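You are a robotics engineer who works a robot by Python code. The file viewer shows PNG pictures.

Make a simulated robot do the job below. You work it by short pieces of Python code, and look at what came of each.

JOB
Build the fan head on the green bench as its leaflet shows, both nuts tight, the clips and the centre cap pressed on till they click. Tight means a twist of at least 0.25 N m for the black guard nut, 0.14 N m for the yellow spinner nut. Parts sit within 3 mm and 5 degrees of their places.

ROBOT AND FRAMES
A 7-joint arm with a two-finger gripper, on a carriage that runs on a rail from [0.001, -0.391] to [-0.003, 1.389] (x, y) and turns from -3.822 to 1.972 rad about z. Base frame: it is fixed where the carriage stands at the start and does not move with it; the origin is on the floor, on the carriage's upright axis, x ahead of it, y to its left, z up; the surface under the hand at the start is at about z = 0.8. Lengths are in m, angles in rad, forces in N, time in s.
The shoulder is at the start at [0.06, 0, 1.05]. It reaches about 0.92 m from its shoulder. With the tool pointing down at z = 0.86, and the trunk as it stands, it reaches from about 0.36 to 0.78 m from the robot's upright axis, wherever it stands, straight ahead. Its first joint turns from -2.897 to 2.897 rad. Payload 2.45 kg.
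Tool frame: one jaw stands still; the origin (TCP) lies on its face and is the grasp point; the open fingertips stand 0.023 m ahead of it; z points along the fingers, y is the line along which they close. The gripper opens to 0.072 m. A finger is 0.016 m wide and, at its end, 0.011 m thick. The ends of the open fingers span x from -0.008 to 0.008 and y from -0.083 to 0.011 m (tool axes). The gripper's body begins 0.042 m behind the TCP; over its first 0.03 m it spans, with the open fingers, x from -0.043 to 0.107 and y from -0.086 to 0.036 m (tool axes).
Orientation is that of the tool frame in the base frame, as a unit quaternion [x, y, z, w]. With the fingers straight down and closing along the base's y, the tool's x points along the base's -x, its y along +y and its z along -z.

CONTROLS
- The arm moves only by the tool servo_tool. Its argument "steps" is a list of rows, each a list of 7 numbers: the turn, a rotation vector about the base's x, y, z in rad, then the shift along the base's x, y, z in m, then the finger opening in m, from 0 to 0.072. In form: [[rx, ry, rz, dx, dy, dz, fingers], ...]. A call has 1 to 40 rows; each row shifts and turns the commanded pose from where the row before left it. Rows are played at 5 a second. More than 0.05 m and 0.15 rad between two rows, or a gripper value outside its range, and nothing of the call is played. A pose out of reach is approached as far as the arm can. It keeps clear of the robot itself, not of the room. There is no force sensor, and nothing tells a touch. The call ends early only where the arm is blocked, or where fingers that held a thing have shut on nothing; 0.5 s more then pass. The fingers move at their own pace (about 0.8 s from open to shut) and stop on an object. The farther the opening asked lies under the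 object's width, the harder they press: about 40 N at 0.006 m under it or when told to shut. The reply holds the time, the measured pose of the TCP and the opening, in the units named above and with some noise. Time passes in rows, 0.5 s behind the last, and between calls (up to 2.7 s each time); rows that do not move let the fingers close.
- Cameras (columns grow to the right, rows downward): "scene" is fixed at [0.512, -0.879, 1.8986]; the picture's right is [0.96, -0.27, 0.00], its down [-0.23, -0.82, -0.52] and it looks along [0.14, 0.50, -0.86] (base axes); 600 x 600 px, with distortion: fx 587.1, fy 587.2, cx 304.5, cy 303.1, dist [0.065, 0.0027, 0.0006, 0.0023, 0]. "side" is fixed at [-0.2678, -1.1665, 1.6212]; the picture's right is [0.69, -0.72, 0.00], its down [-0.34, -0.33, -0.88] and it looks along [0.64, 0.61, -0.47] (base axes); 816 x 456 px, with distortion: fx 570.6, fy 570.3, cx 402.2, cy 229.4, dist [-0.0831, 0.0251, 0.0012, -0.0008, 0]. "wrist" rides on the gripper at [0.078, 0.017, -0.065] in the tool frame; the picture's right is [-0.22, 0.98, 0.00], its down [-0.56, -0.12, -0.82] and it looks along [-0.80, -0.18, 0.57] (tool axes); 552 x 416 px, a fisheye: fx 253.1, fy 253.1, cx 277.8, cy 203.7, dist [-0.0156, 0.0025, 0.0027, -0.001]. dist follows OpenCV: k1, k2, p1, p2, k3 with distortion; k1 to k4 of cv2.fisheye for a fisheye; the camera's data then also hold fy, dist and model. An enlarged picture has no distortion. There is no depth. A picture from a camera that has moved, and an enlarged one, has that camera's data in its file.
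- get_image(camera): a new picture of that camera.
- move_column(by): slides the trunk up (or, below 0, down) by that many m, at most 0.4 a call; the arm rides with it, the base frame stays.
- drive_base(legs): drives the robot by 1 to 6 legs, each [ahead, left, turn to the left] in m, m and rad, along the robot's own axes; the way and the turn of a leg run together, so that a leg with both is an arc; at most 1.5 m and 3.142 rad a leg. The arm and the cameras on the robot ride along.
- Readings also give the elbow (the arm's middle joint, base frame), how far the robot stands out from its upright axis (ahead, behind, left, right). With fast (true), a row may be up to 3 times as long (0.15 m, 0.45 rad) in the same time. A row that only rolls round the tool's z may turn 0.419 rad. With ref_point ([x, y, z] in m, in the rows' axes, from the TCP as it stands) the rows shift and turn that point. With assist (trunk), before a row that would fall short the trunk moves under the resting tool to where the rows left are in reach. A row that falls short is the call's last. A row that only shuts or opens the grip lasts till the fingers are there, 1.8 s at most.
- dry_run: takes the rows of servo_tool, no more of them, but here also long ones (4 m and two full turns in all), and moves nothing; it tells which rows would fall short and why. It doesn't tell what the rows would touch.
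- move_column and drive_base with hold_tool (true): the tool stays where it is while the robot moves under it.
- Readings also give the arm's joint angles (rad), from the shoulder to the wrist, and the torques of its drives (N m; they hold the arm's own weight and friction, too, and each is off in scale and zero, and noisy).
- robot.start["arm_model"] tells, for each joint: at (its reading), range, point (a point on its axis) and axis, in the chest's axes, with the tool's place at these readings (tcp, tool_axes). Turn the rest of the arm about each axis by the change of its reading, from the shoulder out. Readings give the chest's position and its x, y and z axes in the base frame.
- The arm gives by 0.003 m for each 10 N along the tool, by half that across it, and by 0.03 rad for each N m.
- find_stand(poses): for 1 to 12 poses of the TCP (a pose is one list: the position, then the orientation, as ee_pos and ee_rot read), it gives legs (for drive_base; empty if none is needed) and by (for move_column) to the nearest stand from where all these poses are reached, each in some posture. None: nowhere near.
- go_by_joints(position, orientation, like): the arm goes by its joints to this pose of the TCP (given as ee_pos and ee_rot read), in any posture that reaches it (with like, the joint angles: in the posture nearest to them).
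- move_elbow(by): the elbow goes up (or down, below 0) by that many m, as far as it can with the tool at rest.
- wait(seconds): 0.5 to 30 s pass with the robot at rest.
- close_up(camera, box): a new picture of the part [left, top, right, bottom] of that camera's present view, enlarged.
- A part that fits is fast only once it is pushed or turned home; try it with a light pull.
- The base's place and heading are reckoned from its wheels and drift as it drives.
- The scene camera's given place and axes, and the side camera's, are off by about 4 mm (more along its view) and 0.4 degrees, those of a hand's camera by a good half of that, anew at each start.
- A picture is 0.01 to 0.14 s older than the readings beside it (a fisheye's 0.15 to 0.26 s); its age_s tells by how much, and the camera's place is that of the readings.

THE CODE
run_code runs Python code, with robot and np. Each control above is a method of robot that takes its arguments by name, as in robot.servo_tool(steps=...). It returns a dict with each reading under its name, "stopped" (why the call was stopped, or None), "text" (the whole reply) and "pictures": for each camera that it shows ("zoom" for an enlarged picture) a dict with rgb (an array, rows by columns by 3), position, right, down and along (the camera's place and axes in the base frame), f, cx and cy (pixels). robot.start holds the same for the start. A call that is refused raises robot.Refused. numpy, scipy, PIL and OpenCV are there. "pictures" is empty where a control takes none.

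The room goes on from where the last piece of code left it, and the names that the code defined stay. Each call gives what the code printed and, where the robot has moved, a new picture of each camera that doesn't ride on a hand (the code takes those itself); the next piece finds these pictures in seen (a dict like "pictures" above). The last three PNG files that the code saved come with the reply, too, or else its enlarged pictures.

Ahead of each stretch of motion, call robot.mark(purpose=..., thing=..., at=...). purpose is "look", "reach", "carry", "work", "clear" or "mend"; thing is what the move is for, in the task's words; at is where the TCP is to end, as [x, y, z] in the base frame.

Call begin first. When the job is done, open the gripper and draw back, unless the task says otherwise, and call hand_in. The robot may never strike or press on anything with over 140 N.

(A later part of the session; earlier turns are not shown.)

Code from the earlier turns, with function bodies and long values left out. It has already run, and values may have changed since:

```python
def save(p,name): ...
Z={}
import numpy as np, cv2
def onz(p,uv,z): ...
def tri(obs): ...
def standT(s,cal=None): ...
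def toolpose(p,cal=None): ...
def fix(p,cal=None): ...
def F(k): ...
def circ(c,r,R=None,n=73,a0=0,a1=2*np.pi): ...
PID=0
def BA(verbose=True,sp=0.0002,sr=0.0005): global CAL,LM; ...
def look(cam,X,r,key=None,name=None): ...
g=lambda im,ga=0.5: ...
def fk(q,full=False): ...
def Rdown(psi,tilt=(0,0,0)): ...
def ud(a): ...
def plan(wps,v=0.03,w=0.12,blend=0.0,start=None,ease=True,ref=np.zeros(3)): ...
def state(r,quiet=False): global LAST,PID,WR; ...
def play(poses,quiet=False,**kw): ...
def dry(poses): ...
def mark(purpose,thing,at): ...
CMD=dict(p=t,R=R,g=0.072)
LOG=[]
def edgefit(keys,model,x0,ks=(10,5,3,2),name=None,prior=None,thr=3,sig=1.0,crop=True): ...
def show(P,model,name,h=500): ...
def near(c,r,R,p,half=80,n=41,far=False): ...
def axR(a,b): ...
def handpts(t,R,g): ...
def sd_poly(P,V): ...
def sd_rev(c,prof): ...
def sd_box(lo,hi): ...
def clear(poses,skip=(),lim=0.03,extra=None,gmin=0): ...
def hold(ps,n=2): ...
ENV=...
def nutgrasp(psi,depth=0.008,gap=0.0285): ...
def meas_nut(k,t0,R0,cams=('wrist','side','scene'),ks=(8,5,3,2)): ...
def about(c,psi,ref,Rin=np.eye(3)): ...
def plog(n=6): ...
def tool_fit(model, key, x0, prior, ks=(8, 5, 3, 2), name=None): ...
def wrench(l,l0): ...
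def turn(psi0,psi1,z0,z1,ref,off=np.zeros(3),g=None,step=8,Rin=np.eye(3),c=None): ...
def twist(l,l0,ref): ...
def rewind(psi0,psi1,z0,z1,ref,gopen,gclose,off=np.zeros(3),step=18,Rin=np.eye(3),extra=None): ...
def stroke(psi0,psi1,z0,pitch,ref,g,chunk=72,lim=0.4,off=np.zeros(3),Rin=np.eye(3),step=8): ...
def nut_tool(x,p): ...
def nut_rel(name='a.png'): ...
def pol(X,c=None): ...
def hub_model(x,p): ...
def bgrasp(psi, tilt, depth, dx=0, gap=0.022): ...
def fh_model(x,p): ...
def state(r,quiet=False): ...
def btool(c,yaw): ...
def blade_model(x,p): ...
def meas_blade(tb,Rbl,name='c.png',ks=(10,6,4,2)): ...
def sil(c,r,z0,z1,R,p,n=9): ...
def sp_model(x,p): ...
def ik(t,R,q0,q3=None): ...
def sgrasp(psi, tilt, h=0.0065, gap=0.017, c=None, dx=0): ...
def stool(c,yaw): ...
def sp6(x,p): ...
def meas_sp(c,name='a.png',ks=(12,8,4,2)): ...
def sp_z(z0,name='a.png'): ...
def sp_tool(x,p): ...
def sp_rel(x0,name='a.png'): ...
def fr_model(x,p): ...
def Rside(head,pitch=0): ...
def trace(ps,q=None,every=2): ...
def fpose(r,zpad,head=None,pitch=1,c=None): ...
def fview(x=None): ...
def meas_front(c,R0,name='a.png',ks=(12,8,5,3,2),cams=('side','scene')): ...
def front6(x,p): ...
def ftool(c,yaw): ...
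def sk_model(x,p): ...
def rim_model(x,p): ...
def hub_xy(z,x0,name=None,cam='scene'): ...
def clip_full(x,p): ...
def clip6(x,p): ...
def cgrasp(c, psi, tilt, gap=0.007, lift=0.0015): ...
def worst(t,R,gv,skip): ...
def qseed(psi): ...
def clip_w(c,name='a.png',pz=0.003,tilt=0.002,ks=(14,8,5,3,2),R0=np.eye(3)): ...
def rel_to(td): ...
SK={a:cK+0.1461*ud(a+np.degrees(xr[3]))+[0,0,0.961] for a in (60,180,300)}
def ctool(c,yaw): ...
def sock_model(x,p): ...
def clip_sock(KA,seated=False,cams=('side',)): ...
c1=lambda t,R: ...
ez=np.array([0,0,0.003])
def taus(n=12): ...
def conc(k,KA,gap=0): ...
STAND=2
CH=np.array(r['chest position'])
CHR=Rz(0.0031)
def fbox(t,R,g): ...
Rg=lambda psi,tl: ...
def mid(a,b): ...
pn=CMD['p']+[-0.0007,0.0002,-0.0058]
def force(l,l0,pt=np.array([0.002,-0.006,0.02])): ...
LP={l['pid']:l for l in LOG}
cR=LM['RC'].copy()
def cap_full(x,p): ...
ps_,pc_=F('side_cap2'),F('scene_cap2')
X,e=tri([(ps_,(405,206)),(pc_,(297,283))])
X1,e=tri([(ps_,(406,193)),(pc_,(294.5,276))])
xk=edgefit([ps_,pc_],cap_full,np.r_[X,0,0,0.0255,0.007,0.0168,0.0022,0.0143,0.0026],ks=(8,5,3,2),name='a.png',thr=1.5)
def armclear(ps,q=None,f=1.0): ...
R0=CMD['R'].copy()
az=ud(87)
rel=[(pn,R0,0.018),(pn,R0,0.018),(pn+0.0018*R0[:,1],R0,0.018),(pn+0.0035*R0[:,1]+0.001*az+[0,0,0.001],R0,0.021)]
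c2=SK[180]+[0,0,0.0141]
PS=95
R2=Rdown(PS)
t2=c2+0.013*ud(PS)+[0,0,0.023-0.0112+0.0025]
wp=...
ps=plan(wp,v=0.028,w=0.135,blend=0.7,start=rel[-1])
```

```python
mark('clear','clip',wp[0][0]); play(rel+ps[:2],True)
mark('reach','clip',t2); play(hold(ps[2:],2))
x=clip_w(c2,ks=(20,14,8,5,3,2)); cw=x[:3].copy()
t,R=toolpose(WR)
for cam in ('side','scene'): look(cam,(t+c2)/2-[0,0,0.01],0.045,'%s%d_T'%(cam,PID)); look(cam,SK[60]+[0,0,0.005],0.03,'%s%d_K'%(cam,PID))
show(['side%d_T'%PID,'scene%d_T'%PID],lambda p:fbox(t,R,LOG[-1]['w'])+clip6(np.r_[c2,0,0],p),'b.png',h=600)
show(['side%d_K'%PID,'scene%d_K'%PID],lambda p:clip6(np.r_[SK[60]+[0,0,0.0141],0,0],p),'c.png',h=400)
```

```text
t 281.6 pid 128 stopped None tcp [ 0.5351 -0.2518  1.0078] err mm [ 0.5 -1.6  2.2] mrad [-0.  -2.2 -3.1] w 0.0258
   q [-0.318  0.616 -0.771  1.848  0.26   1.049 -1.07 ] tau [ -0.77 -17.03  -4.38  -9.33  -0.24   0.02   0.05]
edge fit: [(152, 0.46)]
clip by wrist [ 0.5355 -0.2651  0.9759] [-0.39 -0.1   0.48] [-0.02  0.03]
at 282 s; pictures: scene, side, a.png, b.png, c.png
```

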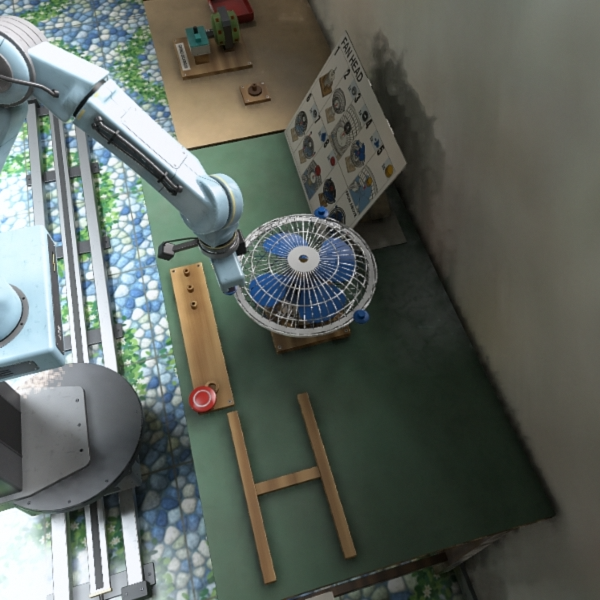

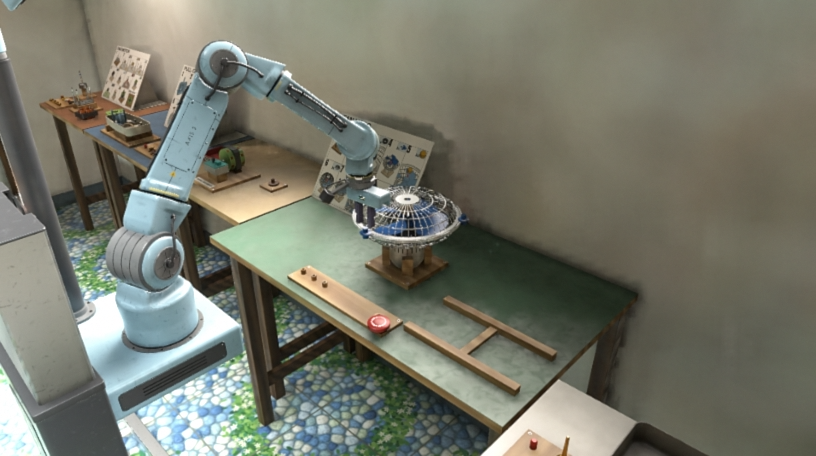

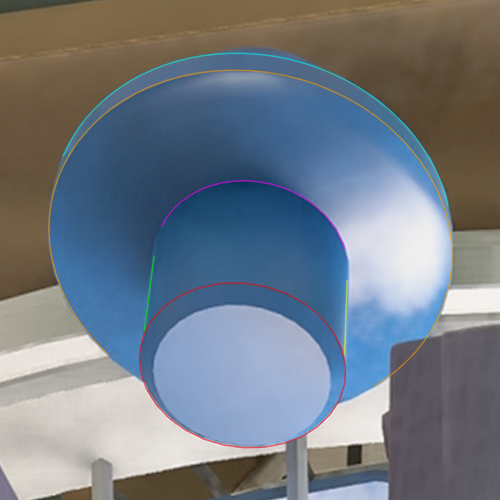

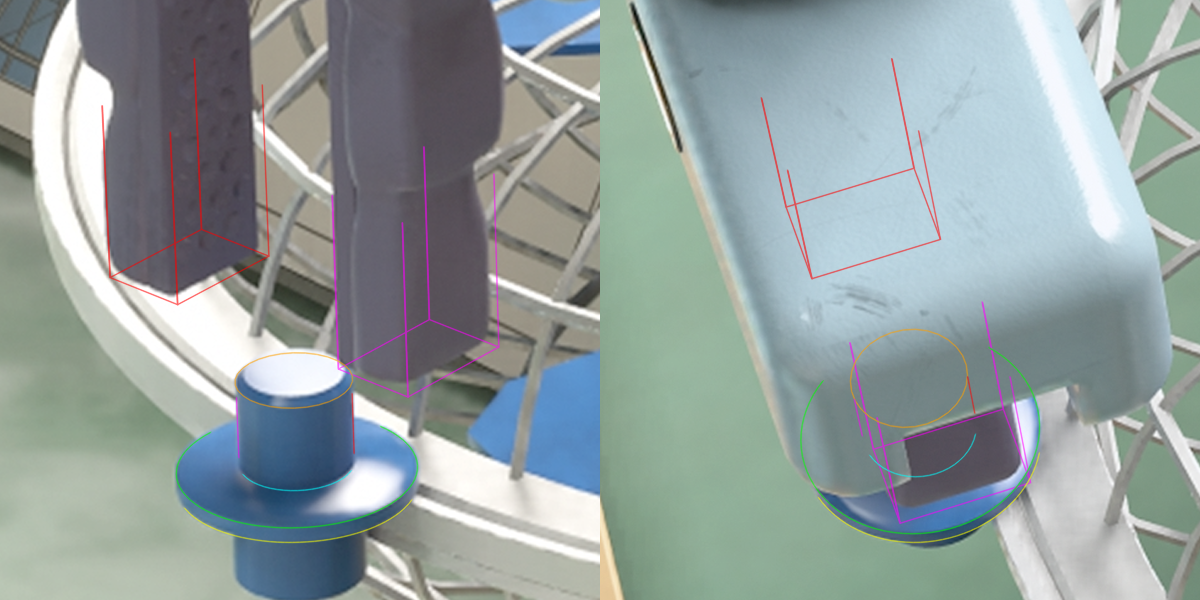

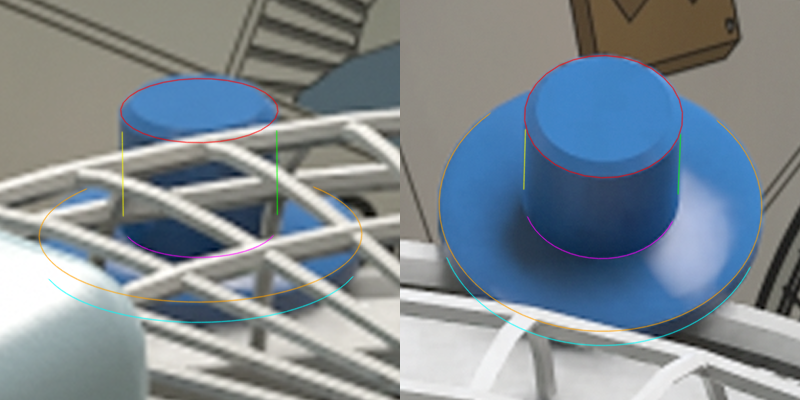

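```python
td=cw+0.009*ud(PS)+[0,0,0.023-0.0112+0.002]
p1=rel_to(td); ps=plan([(p1+0.0015*ud(PS)+[0,0,0.008],None,0.026),(p1,None,0.026)],v=0.006,blend=0.4); play(hold(ps,2))
x=clip_w(cw,pz=0.001); t,R=toolpose(WR); print('in hand',R.T@(x[:3]-t))
look('side',c2-[0,0,0.005],0.03,'side%d_K'%PID); save(Z['side%d_K'%PID],'b.png')
```

```text
t 283.3 pid 129 stopped None tcp [ 0.5342 -0.2542  0.9896] err mm [ 0.2 -1.4  2.3] mrad [-1.5 -2.9 -4.5] w 0.0258
   q [-0.298  0.641 -0.749  1.868  0.302  1.    -1.079] tau [ -0.53 -18.01  -4.2   -8.89  -0.2    0.03   0.01]
edge fit: [(152, 0.27)]
clip by wrist [ 0.535  -0.2665  0.9759] [-0.48 -1.4   0.02] [0.02 0.11]
in hand [ 0.0003 -0.0105  0.0139]
at 283 s; pictures: scene, side, a.png, b.png
```

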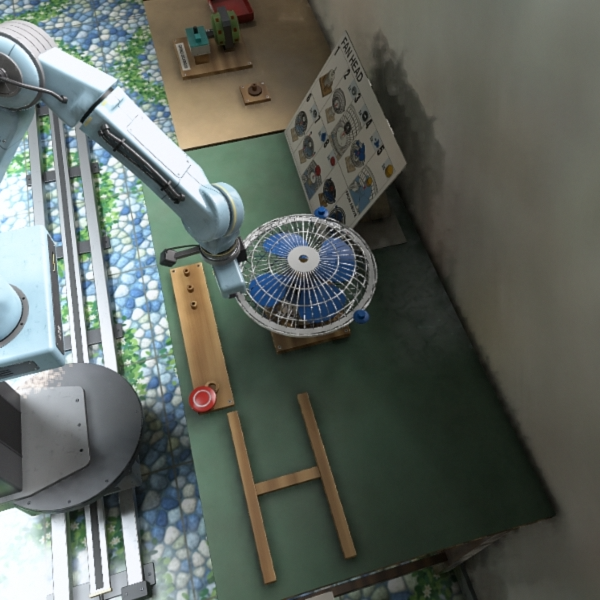

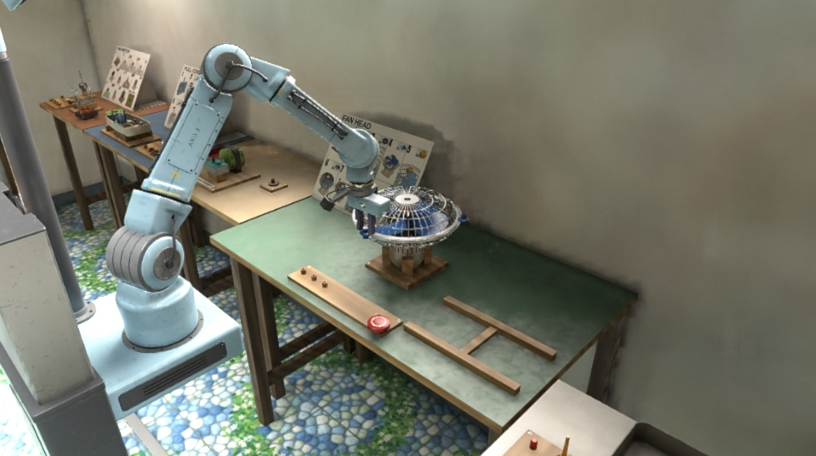

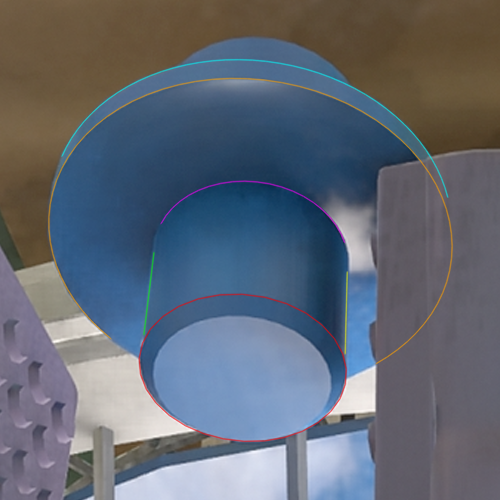

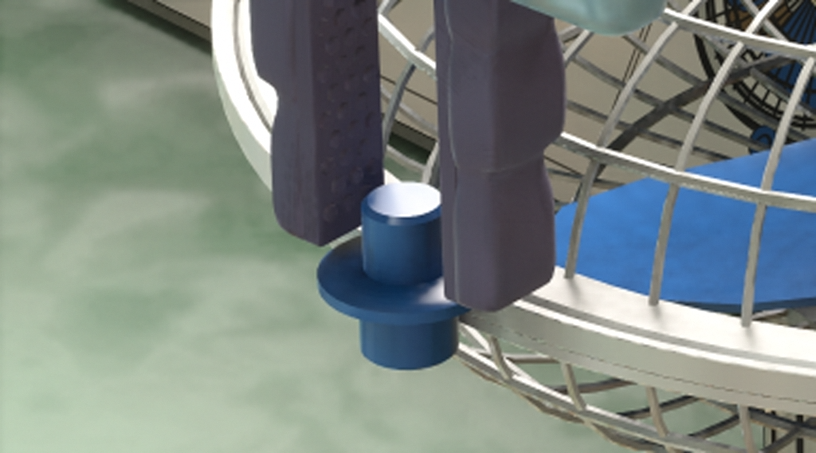

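```python
p0=CMD['p'].copy();R0=CMD['R'].copy(); d=-0.0039*R0[:,1]
play([(p0+d*0.6,R0,0.0215),(p0+d,R0,0.018),(p0+d,R0,0.018)],True); Lfree=LOG[-1]
x=clip_w(x[:3],pz=0.001); t,R=toolpose(WR); ih=R.T@(x[:3]-t); print('in hand',ih)
if abs(ih[1]+0.0066)<0.0007:
    play([(p0+d,R0,0.005)]*3); print(force(LOG[-1],Lfree))
    x=clip_w(x[:3],pz=0.001); t,R=toolpose(WR); c_in=(R.T@(x[:3]-t),R.T); print(c_in[0])
    look('side',c2-[0,0,0.005],0.03,'side%d_K'%PID); save(Z['side%d_K'%PID],'b.png'); conc('side%d_K'%PID,180)
```

```text
edge fit: [(132, 0.34)]
clip by wrist [ 0.5355 -0.2671  0.9755] [ 0.55 -0.59 -0.37] [0.03 0.05]
in hand [ 0.0005 -0.0073  0.0144]
at 284 s; pictures: scene, side, a.png
```

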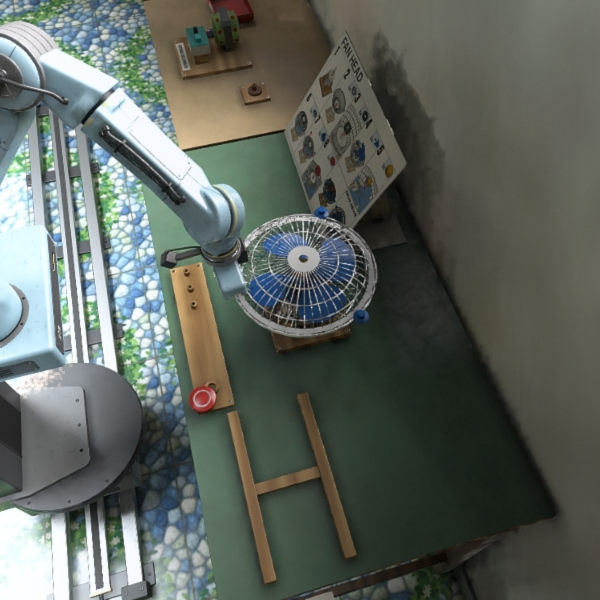

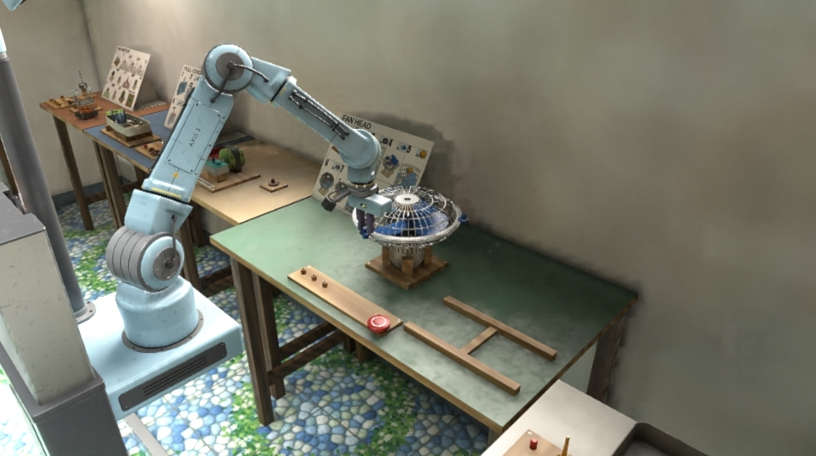

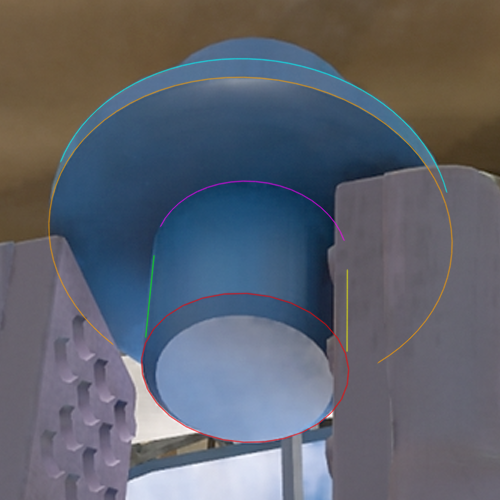

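```python
pn=CMD['p']-0.0006*R0[:,1]
play([(pn,R0,0.005)]*3,True); Lg=LOG[-1]; print(force(Lg,Lfree),Lg['w'])
def chk():
    k='side%d_K'%PID; look('side',c2-[0,0,0.005],0.03,k); conc(k,180); look('wrist',c2-[0,0,0.012],0.028,'w%d_K'%PID)
    save(np.hstack([cv2.resize(Z[k]['rgb'][:,180:640],(500,500)),cv2.resize(Z['w%d_K'%PID]['rgb'],(500,500))]),'k%d.png'%PID)
chk()
mark('work','clip',toolpose(WR)[0])
play([(pn+[0,0,h/1000],R0,0.005) for h in (0.7,1.4,1.4,1.4)]); print(force(LOG[-1],Lg),force(LOG[-1],Lfree),(LOG[-1]['ee']-Lg['ee'])*1000); chk()
```

```text
[ 0.2 -0.8 -0.3] 0.0121
side131_K dir [-0.75  0.67  0.  ] clip-socket lateral, z [-0.06  0.17]
t 286.1 pid 132 stopped None tcp [ 0.5348 -0.2578  0.9903] err mm [ 0.5 -0.6  1.6] mrad [ 0.5 -2.5 -5. ] w 0.0121
   q [-0.286  0.642 -0.745  1.861  0.298  1.005 -1.086] tau [ -0.1  -18.81  -4.7   -9.69  -0.25  -0.12  -0.02]
[2.  1.6 2.5] [2.1 0.8 2.2] [0. 0. 0.]
side132_K dir [-0.75  0.67  0.  ] clip-socket lateral, z [-0.06  0.18]
at 286 s; pictures: scene, side, k131.png, k132.png
```

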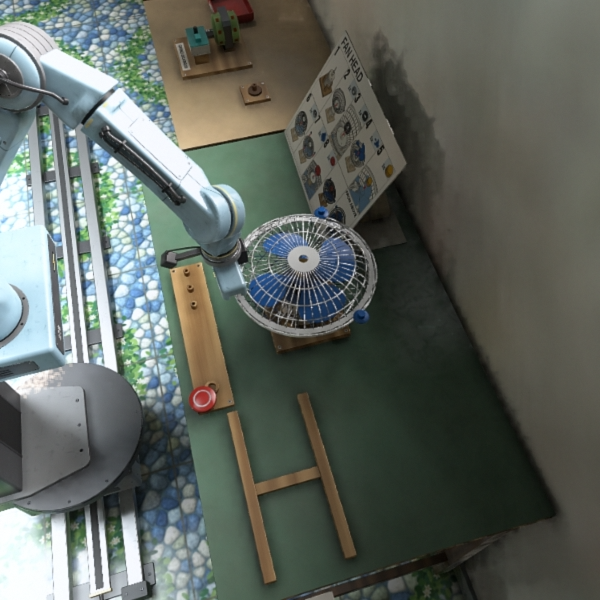

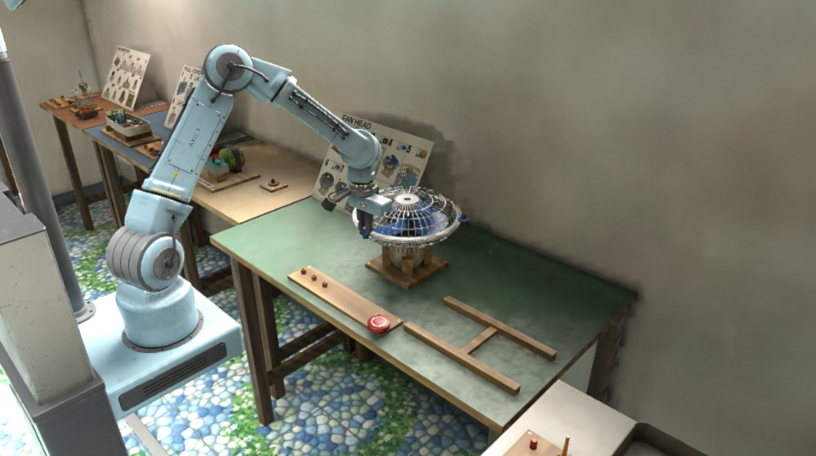

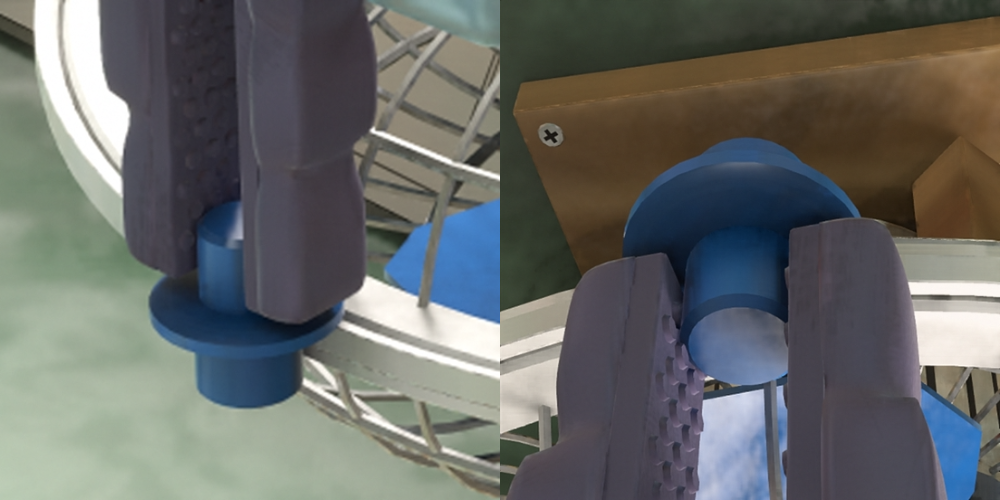

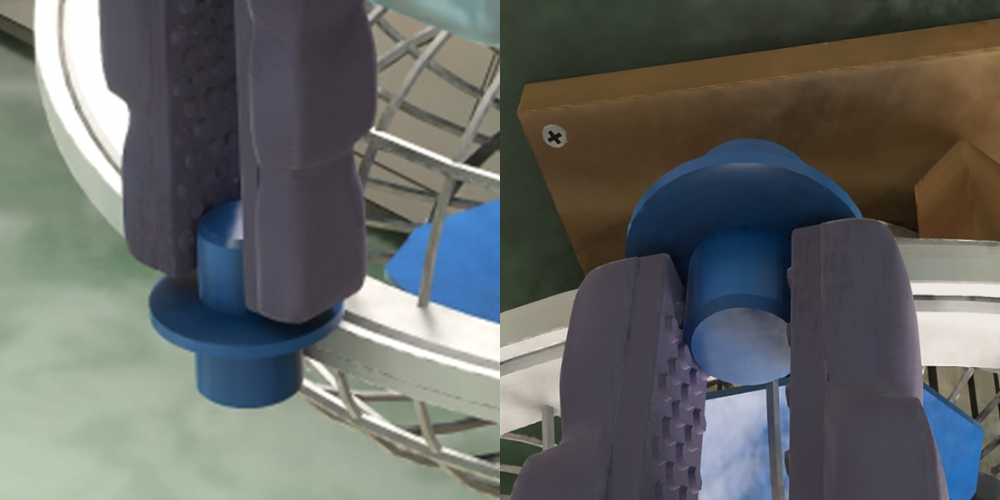

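```python
play([(pn+[0,0,h/1000],R0,0.005) for h in (2.0,2.4,2.4)]); print(force(LOG[-1],Lg),force(LOG[-1],Lfree),(LOG[-1]['ee']-Lg['ee'])*1000); chk()
```

```text
t 287.0 pid 133 stopped None tcp [ 0.5346 -0.2584  0.9934] err mm [ 0.3 -1.2  3.7] mrad [ 0.2 -3.8 -4.3] w 0.0121
   q [-0.29   0.637 -0.749  1.859  0.291  1.011 -1.084] tau [ -0.4  -17.5   -4.05  -8.83  -0.22   0.06   0.  ]
[ 1.5  2.3 -0.5] [ 1.7  1.4 -0.8] [ 0.1 -0.9  3.5]
side133_K dir [-0.75  0.67  0.  ] clip-socket lateral, z [-0.16  1.61]
at 287 s; pictures: scene, side, k133.png
```

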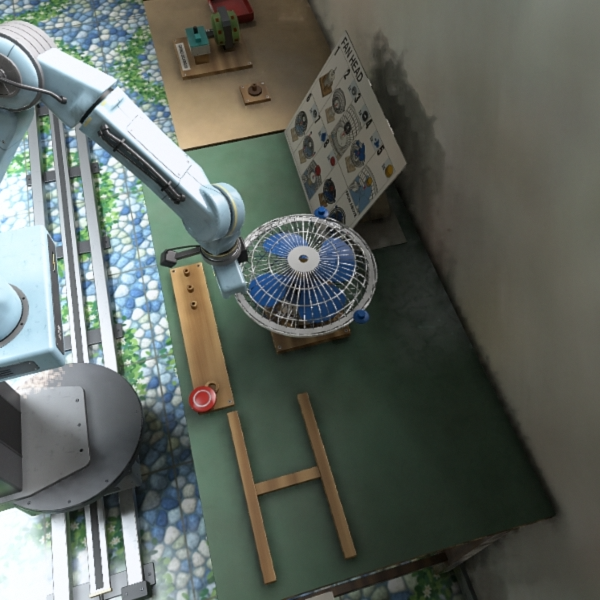

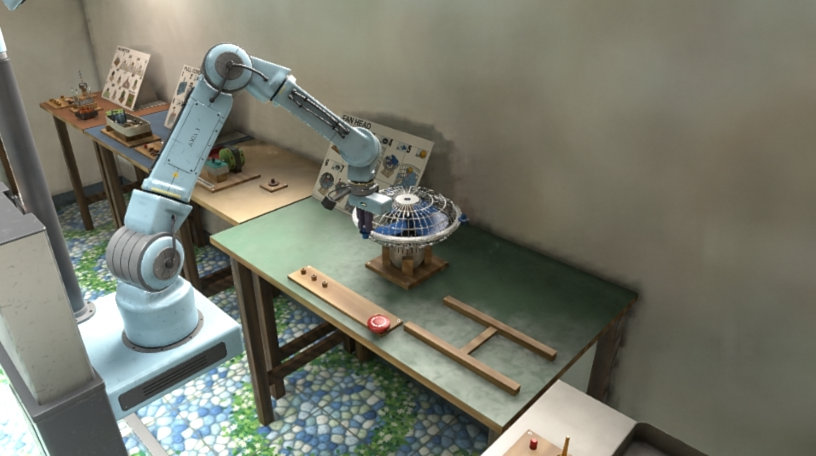

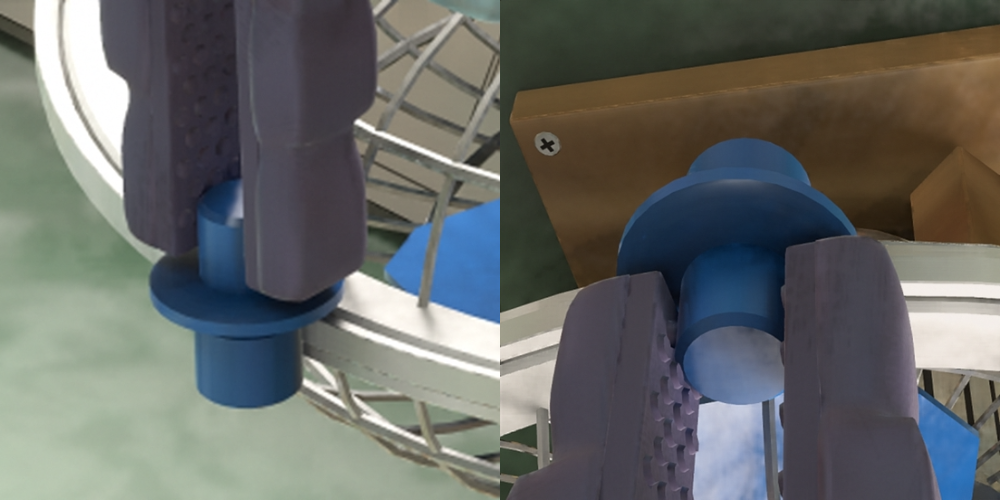

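```python
import io,contextlib
k0=F('side131_K'); u_=np.cross([0,0,1],SK[180]-k0['position']); u_/=np.linalg.norm(u_)
def gap_side(g0):
    p=fix(look('side',c2-[0,0,0.005],0.03,'side%d_K'%PID))
    with contextlib.redirect_stdout(io.StringIO()):
        b=edgefit([p],lambda x,p:(lambda m:[m[1][:12],m[2][8:28],m[3]])(clip6(np.r_[c2+x[0]*u_+[0,0,x[1]],0,0],p)),[0,g0],ks=(6,4,2),thr=2,prior=[.002,.01])
    return b
z0=Lg['ee'][2]; Lfree=LOG[-1]
mark('work','clip',toolpose(WR)[0]-[0,0,0.0035])
ps=plan([(pn+[0,0,0.014],None,None)],v=0.005)
ps+=plan([(pn+[0,0.0003,0.0022],None,None)],v=0.004,start=ps[-1])
play(ps,True); pn=pn+[0,0.0003,0]; h=2.2; PR=[]
while True:
    ge=LOG[-1]['ee'][2]-z0; b=gap_side(ge); f=force(LOG[-1],Lfree); PR.append((h,ge,b,f)); print(round(h,1),'enc',round(ge*1000,1),'side',(b*1000).round(2),f)
    if (b[1]<0.0003 and f[2]<-1) or h<-6: break
    h-=0.8; play([(pn+[0,0,h/1000],R0,0.005)],True)
chk()
```

```text
2.2 enc 3.5 side [-0.28  3.3 ] [-0.2 -0.2 -0.3]
1.4 enc 1.8 side [-0.57  2.43] [ 3.4 -1.3  0.3]
0.6 enc 1.7 side [-0.62  2.06] [ 2.6 -1.2 -0.6]
-0.2 enc 1.0 side [-0.55  1.05] [ 0.5 -0.2 -0.5]
-1.0 enc 0.6 side [-0.01  0.11] [-1.  -2.  -1.7]
side138_K dir [-0.75  0.67  0.  ] clip-socket lateral, z [-0.06  0.17]
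at 291 s; pictures: scene, side, k138.png
```

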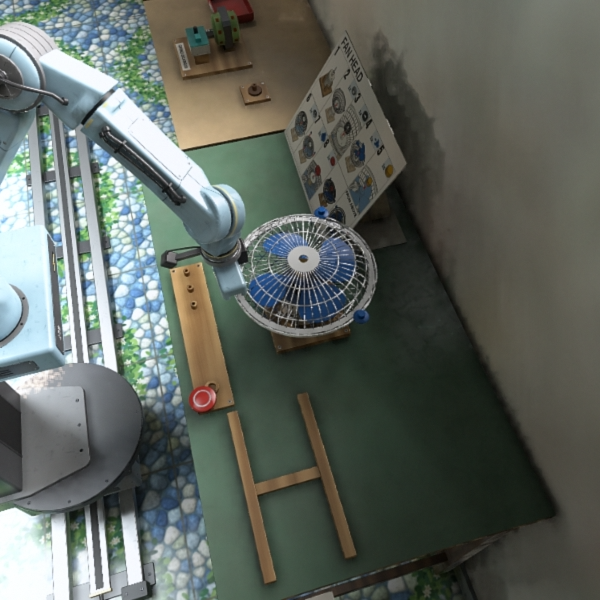

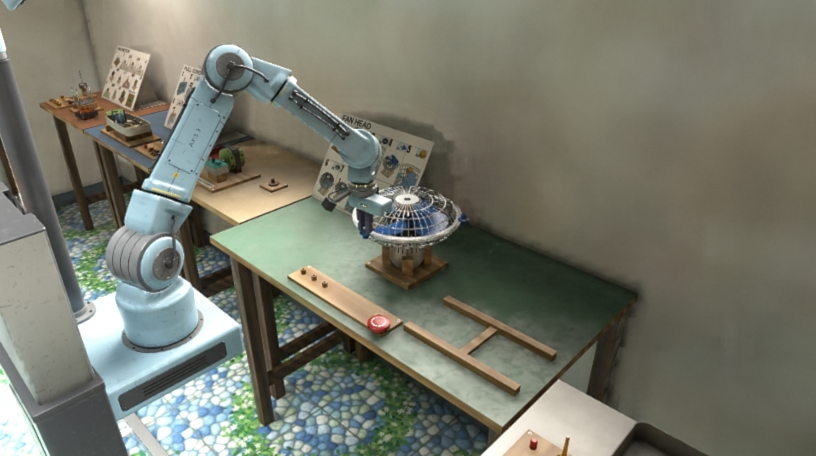

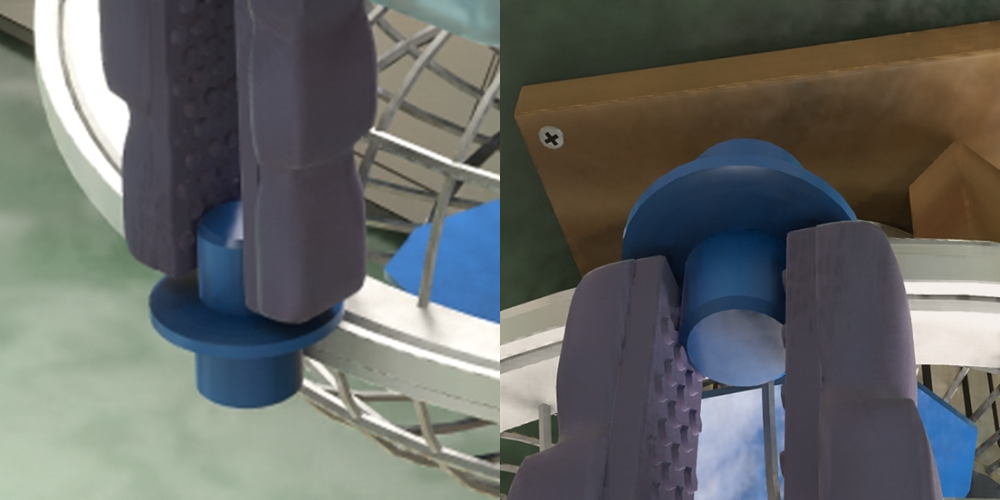

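```python
play([(pn+[0,0,h/1000],R0,0.005) for h in (-2.5,-5,-7.5,-9)]); f=force(LOG[-1],Lfree); print(f,gap_side(0)*1000)
lat=np.clip(np.r_[f[:2],0]*-0.0001,-0.002,0.002)*0
play([(pn+lat+[0,0,h/1000],R0,0.005) for h in (-11,-13.5,-16,-17.5,-17.5)]); print(force(LOG[-1],Lfree),gap_side(0)*1000,(LOG[-1]['ee'][2]-z0)*1000); chk()
```

```text
t 292.2 pid 139 stopped None tcp [ 0.5352 -0.2586  0.9902] err mm [ 0.9 -1.6 11.9] mrad [-0.4 -7.6 -3.7] w 0.0121
   q [-0.279  0.641 -0.735  1.861  0.298  0.995 -1.08 ] tau [ 1.73 -9.9  -2.63 -2.61 -0.35 -0.47 -0.03]
[ -3.1  -3.1 -18.9] [0.0363 0.0575]
t 293.4 pid 140 stopped None tcp [ 0.5358 -0.258   0.9877] err mm [ 1.5 -1.1 17.9] mrad [ -3.3 -13.9  -4.4] w 0.0121
   q [-0.295  0.653 -0.757  1.864  0.326  0.993 -1.103] tau [ 1.34 -4.28 -1.36  0.99 -0.45 -0.36  0.01]
[ -4.7  -3.5 -31.5] [ 0.0372 -0.0565] -2.0999999999999908
side140_K dir [-0.75  0.67  0.  ] clip-socket lateral, z [-0.08  0.11]
at 293 s; pictures: scene, side, k140.png
```

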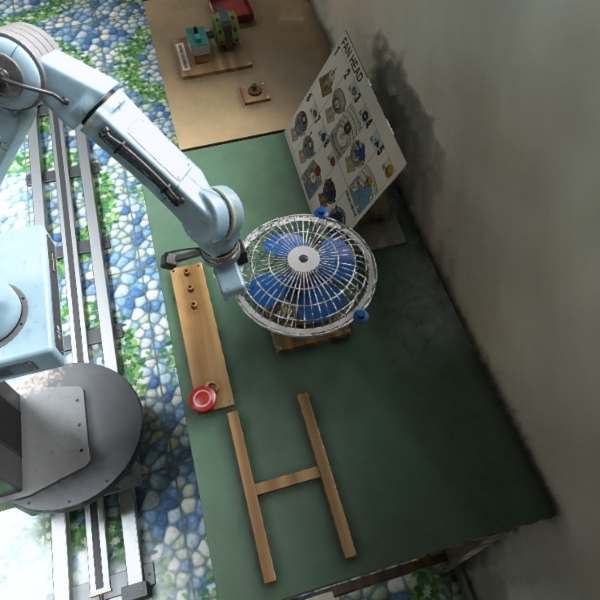

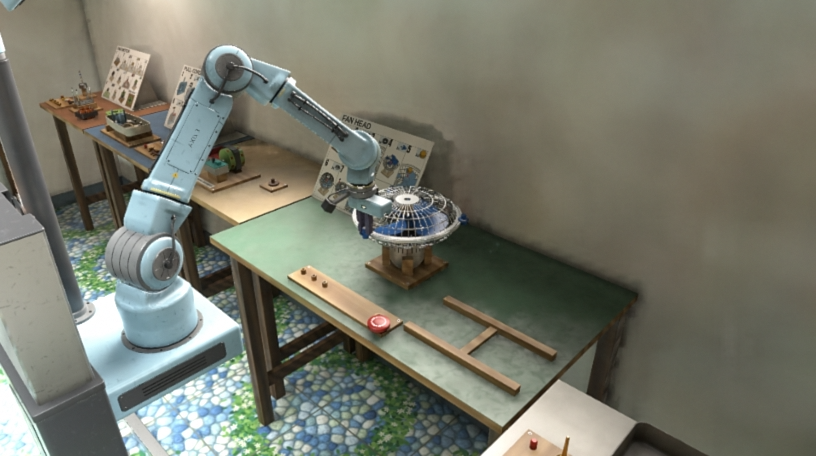

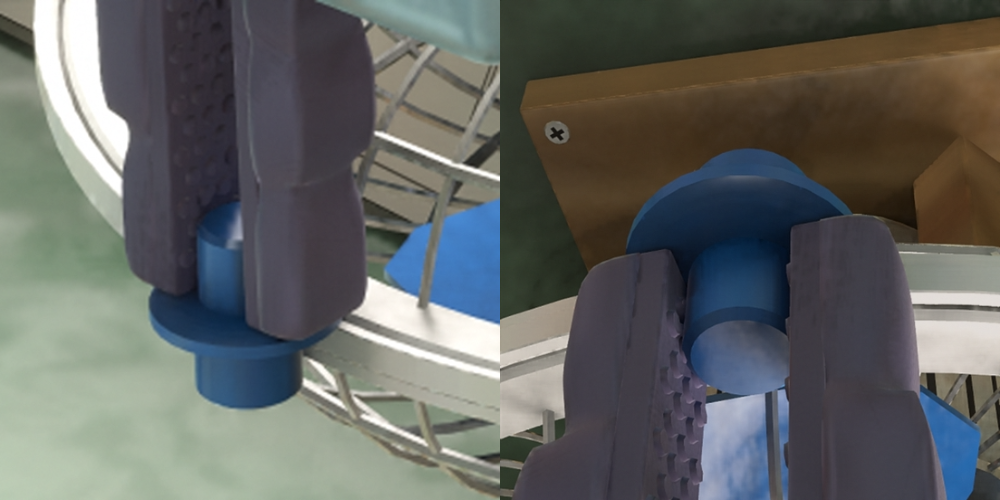

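```python
play([(pn+[0,0,h/1000],R0,0.005) for h in (-19.5,-21,-21)],True); print(force(LOG[-1],Lfree),gap_side(0)*1000,(LOG[-1]['ee'][2]-z0)*1000)
play([(pn+[0,0.0003,h/1000],R0,0.005) for h in (-19,-15,-11,-7,-4.5,-3,-2.2)],True); pn=pn+[0,0.0003,0]; h=-2.2
while True:
    ge=LOG[-1]['ee'][2]-z0+0.0022; b=gap_side(ge if ge>0.001 else 0); f=force(LOG[-1],Lfree); print(round(h,1),'enc',round(ge*1000,1),'side',(b*1000).round(2),f)
    if b[1]>0.001 or f[2]>11 or h>3: break
    h+=1.0; play([(pn+[0,0,h/1000],R0,0.005)],True)
chk()
```

```text
[ -5.6  -4.2 -38.4] [ 0.0423 -0.0663] -2.1999999999999797
-2.2 enc 0.2 side [-0.04  0.13] [-2.9  1.6  7.6]
-1.2 enc 0.2 side [-0.04  0.14] [-2.6  0.9  5.6]
-0.2 enc 3.2 side [0.39 3.07] [-2.1  0.8  1. ]
side144_K dir [-0.75  0.67  0.  ] clip-socket lateral, z [0.33 1.07]
at 297 s; pictures: scene, side, k144.png
```

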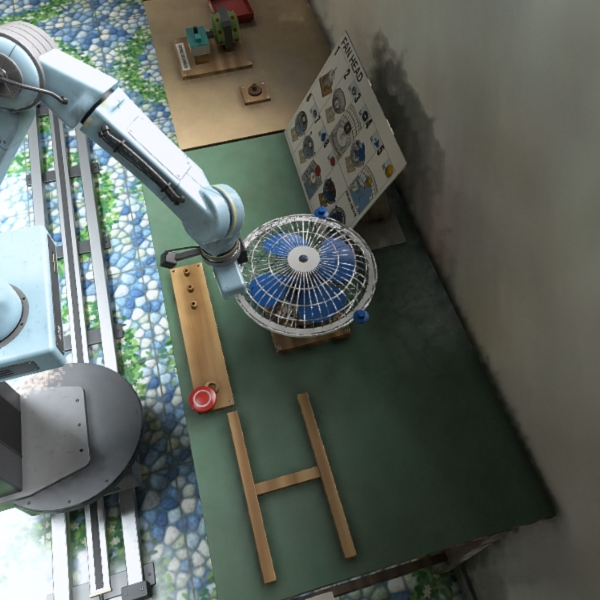

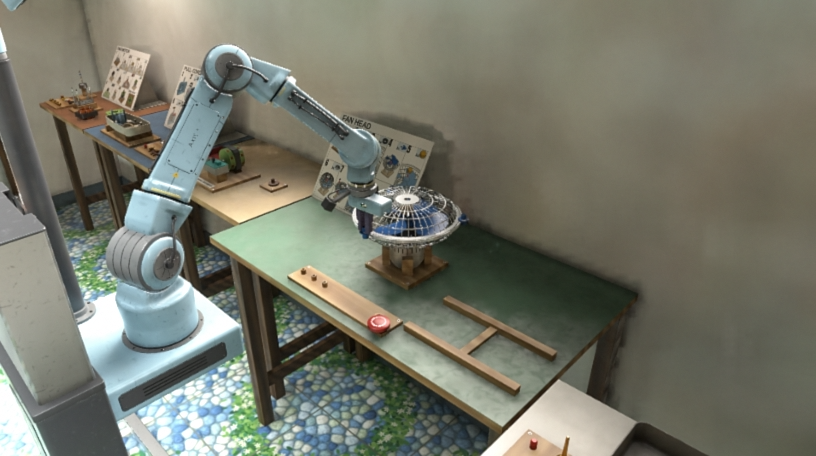

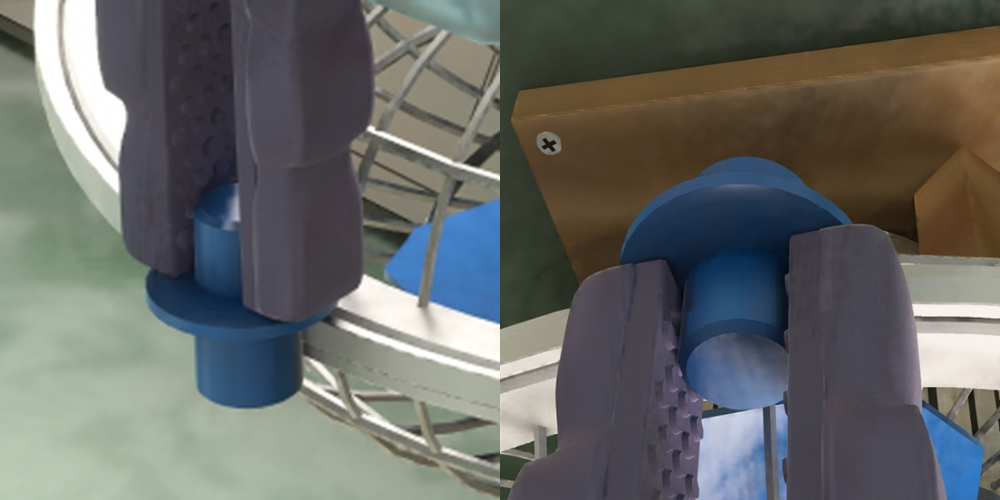

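```python
pn=pn+[0.0001,-0.0001,-0.0032]; Lfree=LOG[-1]
mark('work','clip',toolpose(WR)[0]-[0,0,0.003])
ps=plan([(pn+[0,0,0.0148],None,None)],v=0.005)
ps+=plan([(pn+[0,0,0.002],None,None)],v=0.004,start=ps[-1],ease=False)
ps+=plan([(pn-[0,0,0.008],None,None)],v=0.0025,start=ps[-1],ease=False)
play(hold(ps,1),True); print(force(LOG[-1],Lfree),gap_side(0)*1000)
play([(pn+[0,0,h/1000],R0,0.005) for h in (-6.5,-4,-2,-0.6,0.2,0.6)],True); print(force(LOG[-1],Lfree),gap_side(0)*1000); chk()
```

```text
[ -1.1  -2.3 -16.4] [0.0002 0.0622]
[-1.  -0.4  2.2] [-0.032   0.0825]
side146_K dir [-0.75  0.67  0.  ] clip-socket lateral, z [-0.12  0.22]
at 301 s; pictures: scene, side, k146.png
```

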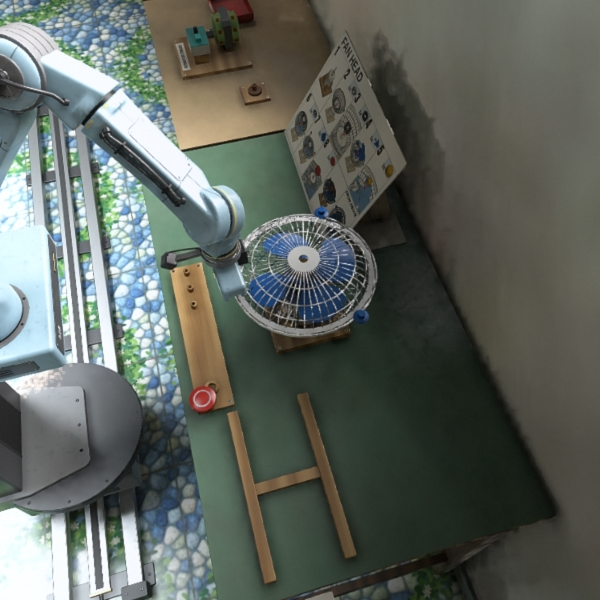

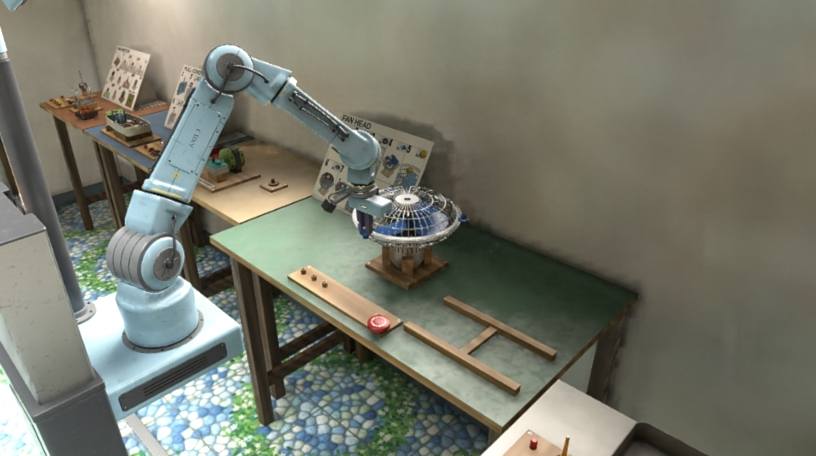

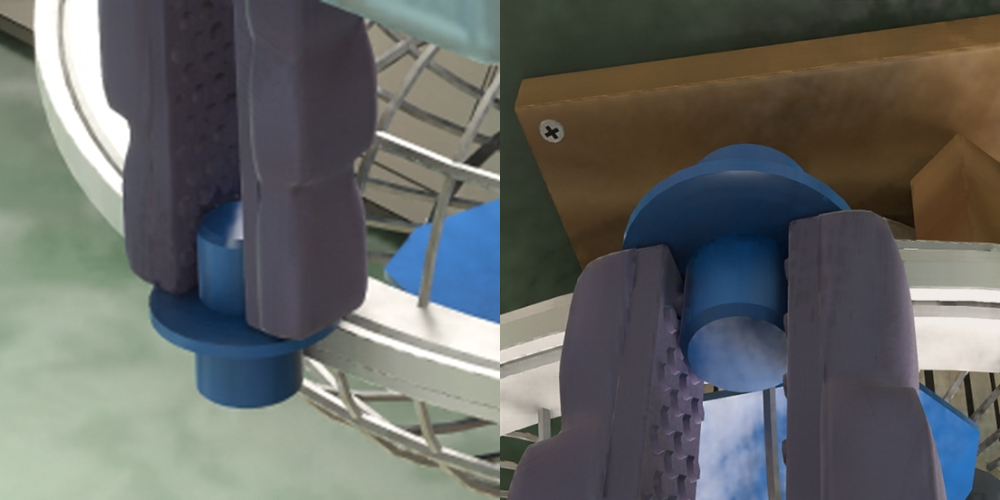

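```python
KD=xk[5:].copy(); cap6=lambda x,p:cap_full(np.r_[x[:5],KD],p); cC=xk[:3].copy()
ENV['cap']=sd_rev(cC,[(0.026,0.8178),(0.026,0.826),(0.017,0.828)]); ENV['ring']=sd_rev([0.4593,-0.3865],[(0.0135,0.81),(0.0135,0.818)])
PS=122; R3=Rdown(PS); t3=cC+(0.026+0.007)*ud(PS)+[0,0,0.023-0.007]
rel=[(pn+[0,0,0.0004],R0,0.020),(pn+[0,0,0.0006],R0,0.020),(pn+0.0015*R0[:,1]+[0,0,0.0015],R0,0.020),(pn+0.003*R0[:,1]+[0,0,0.003],R0,0.024)]
wp=[(rel[-1][0]+[-0.008,0,0.014],R0,0.026),(rel[-1][0]+[-0.04,-0.015,0.014],Rdown(100),0.036),(*c1(t3+[0.008,0.016,0.07]-ez,Rdown(PS-3)),0.066),(*c1(t3+[0,0,0.022]-ez,R3),0.066)]
ps=plan(wp,v=0.028,blend=0.6,start=rel[-1])
clear([(p+ez,a,b) for p,a,b in ps]+[(*c1(t3,R3),0.066)]); armclear(ps); assert 'every row' in dry(rel+ps)['text']
for p in ps[:5]: print((p[0]-pn)*1000,p[2]); clear([(p[0]+ez,p[1],p[2])],lim=0.012)
```

```text
clear: clip180/fix 2.3@0, cap/fix 7.0@12, cap/mov 7.0@12, clip180/mov 8.8@0, board/fix 8.8@12, board/mov 8.9@12, batten/mov 10.0@12, sock180/fix 12.2@0, rear/mov 12.3@0, rear/fix 12.6@0, front/mov 13.9@0, sock180/mov 14.3@0, front/fix 14.6@0, table/fix 18.8@12, table/mov 18.8@12, ring/fix 20.3@12 | rows 13
arm {'rear': (0.097, 11), 'clip180': (0.098, 11)} elbow [ 0.3829 -0.1804  1.2985] [ 0.04  0.84 -0.73  2.13  0.89  0.7  -2.29]
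every row is in reach
[-4.3498  2.9077  9.8727] 0.02504
clear: clip180/fix 2.3@0, clip180/mov 8.8@0 | rows 1
[-15.8292  -0.6053  16.8465] 0.02837
clear: clip180/fix 6.2@0 | rows 1
[-37.4211 -11.2929  16.1123] 0.0352
clear:  | rows 1
[-50.5258 -26.558    2.784 ] 0.04061
clear:  | rows 1
[-61.9393 -42.7122 -13.0017] 0.04574
clear:  | rows 1
at 301 s; pictures: scene, side
```

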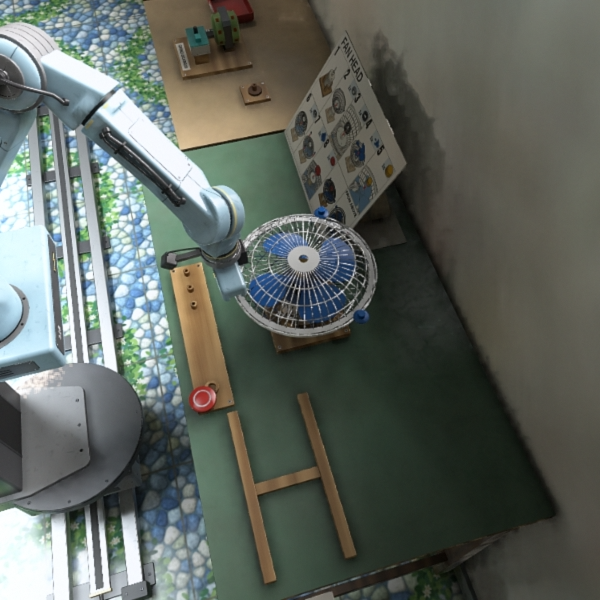

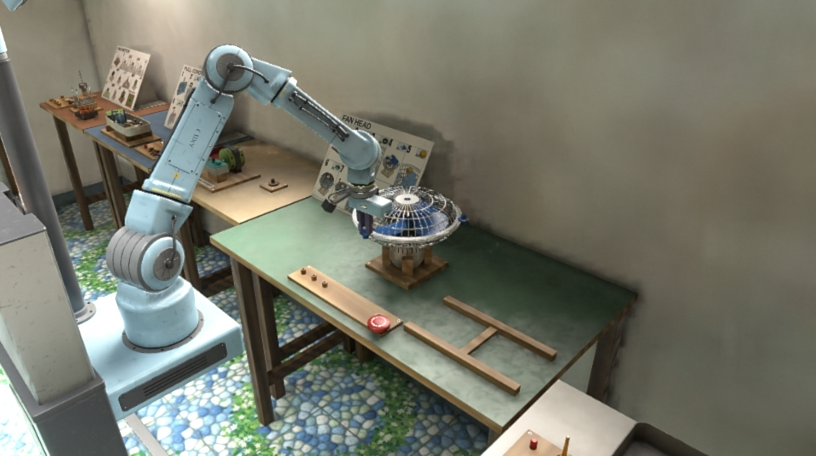

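```python
ps[0]=(ps[0][0]+0.0015*R0[:,1],)+ps[0][1:]; ps[1]=(ps[1][0]+0.003*R0[:,1]+[0,0,0.001],)+ps[1][1:]
mark('clear','clip',wp[0][0]); play(rel,True)
mark('reach','centre cap',t3); play(hold(ps,2))
def cap_w(x0,ks=(20,12,8,5,3,2),pr=(.01,.01,.002,.02,.02),name='a.png'):
    k='w%d_R'%PID; look('wrist',x0[:3]-[0,0,0.005],0.04,k)
    x=edgefit([k],cap6,x0[:5],prior=list(pr),name=name,ks=ks,thr=2); print('cap by wrist',x[:3],((x-x0[:5])[:3]*1000).round(2),np.degrees(axR(x[3],x[4])[:2,2]).round(2)); return x
x=cap_w(xk); t,R=toolpose(WR); print(R.T@(x[:3]-t))
look('side',(t+cC)/2-[0,0,0.01],0.055,'side%d_T'%PID); show(['side%d_T'%PID],lambda p:fbox(t,R,LOG[-1]['w'])+cap6(xk,p),'b.png',h=600)
```

```text
t 305.4 pid 148 stopped None tcp [ 0.4219 -0.3796  0.863 ] err mm [ 2.7 -0.3  2.3] mrad [-4.1 -4.5 -9.3] w 0.0651
   q [ 0.293  0.726 -0.372  2.119  0.539  0.468 -1.855] tau [ -0.69 -19.31  -2.73  -5.33  -0.04  -0.09   0.05]
edge fit: [(197, 0.24)]
cap by wrist [ 0.4379 -0.4108  0.8254] [ 0.39 -1.13 -0.36] [-1.8  -1.55]
[ 0.0022 -0.0323  0.0378]
at 305 s; pictures: scene, side, a.png, b.png
```

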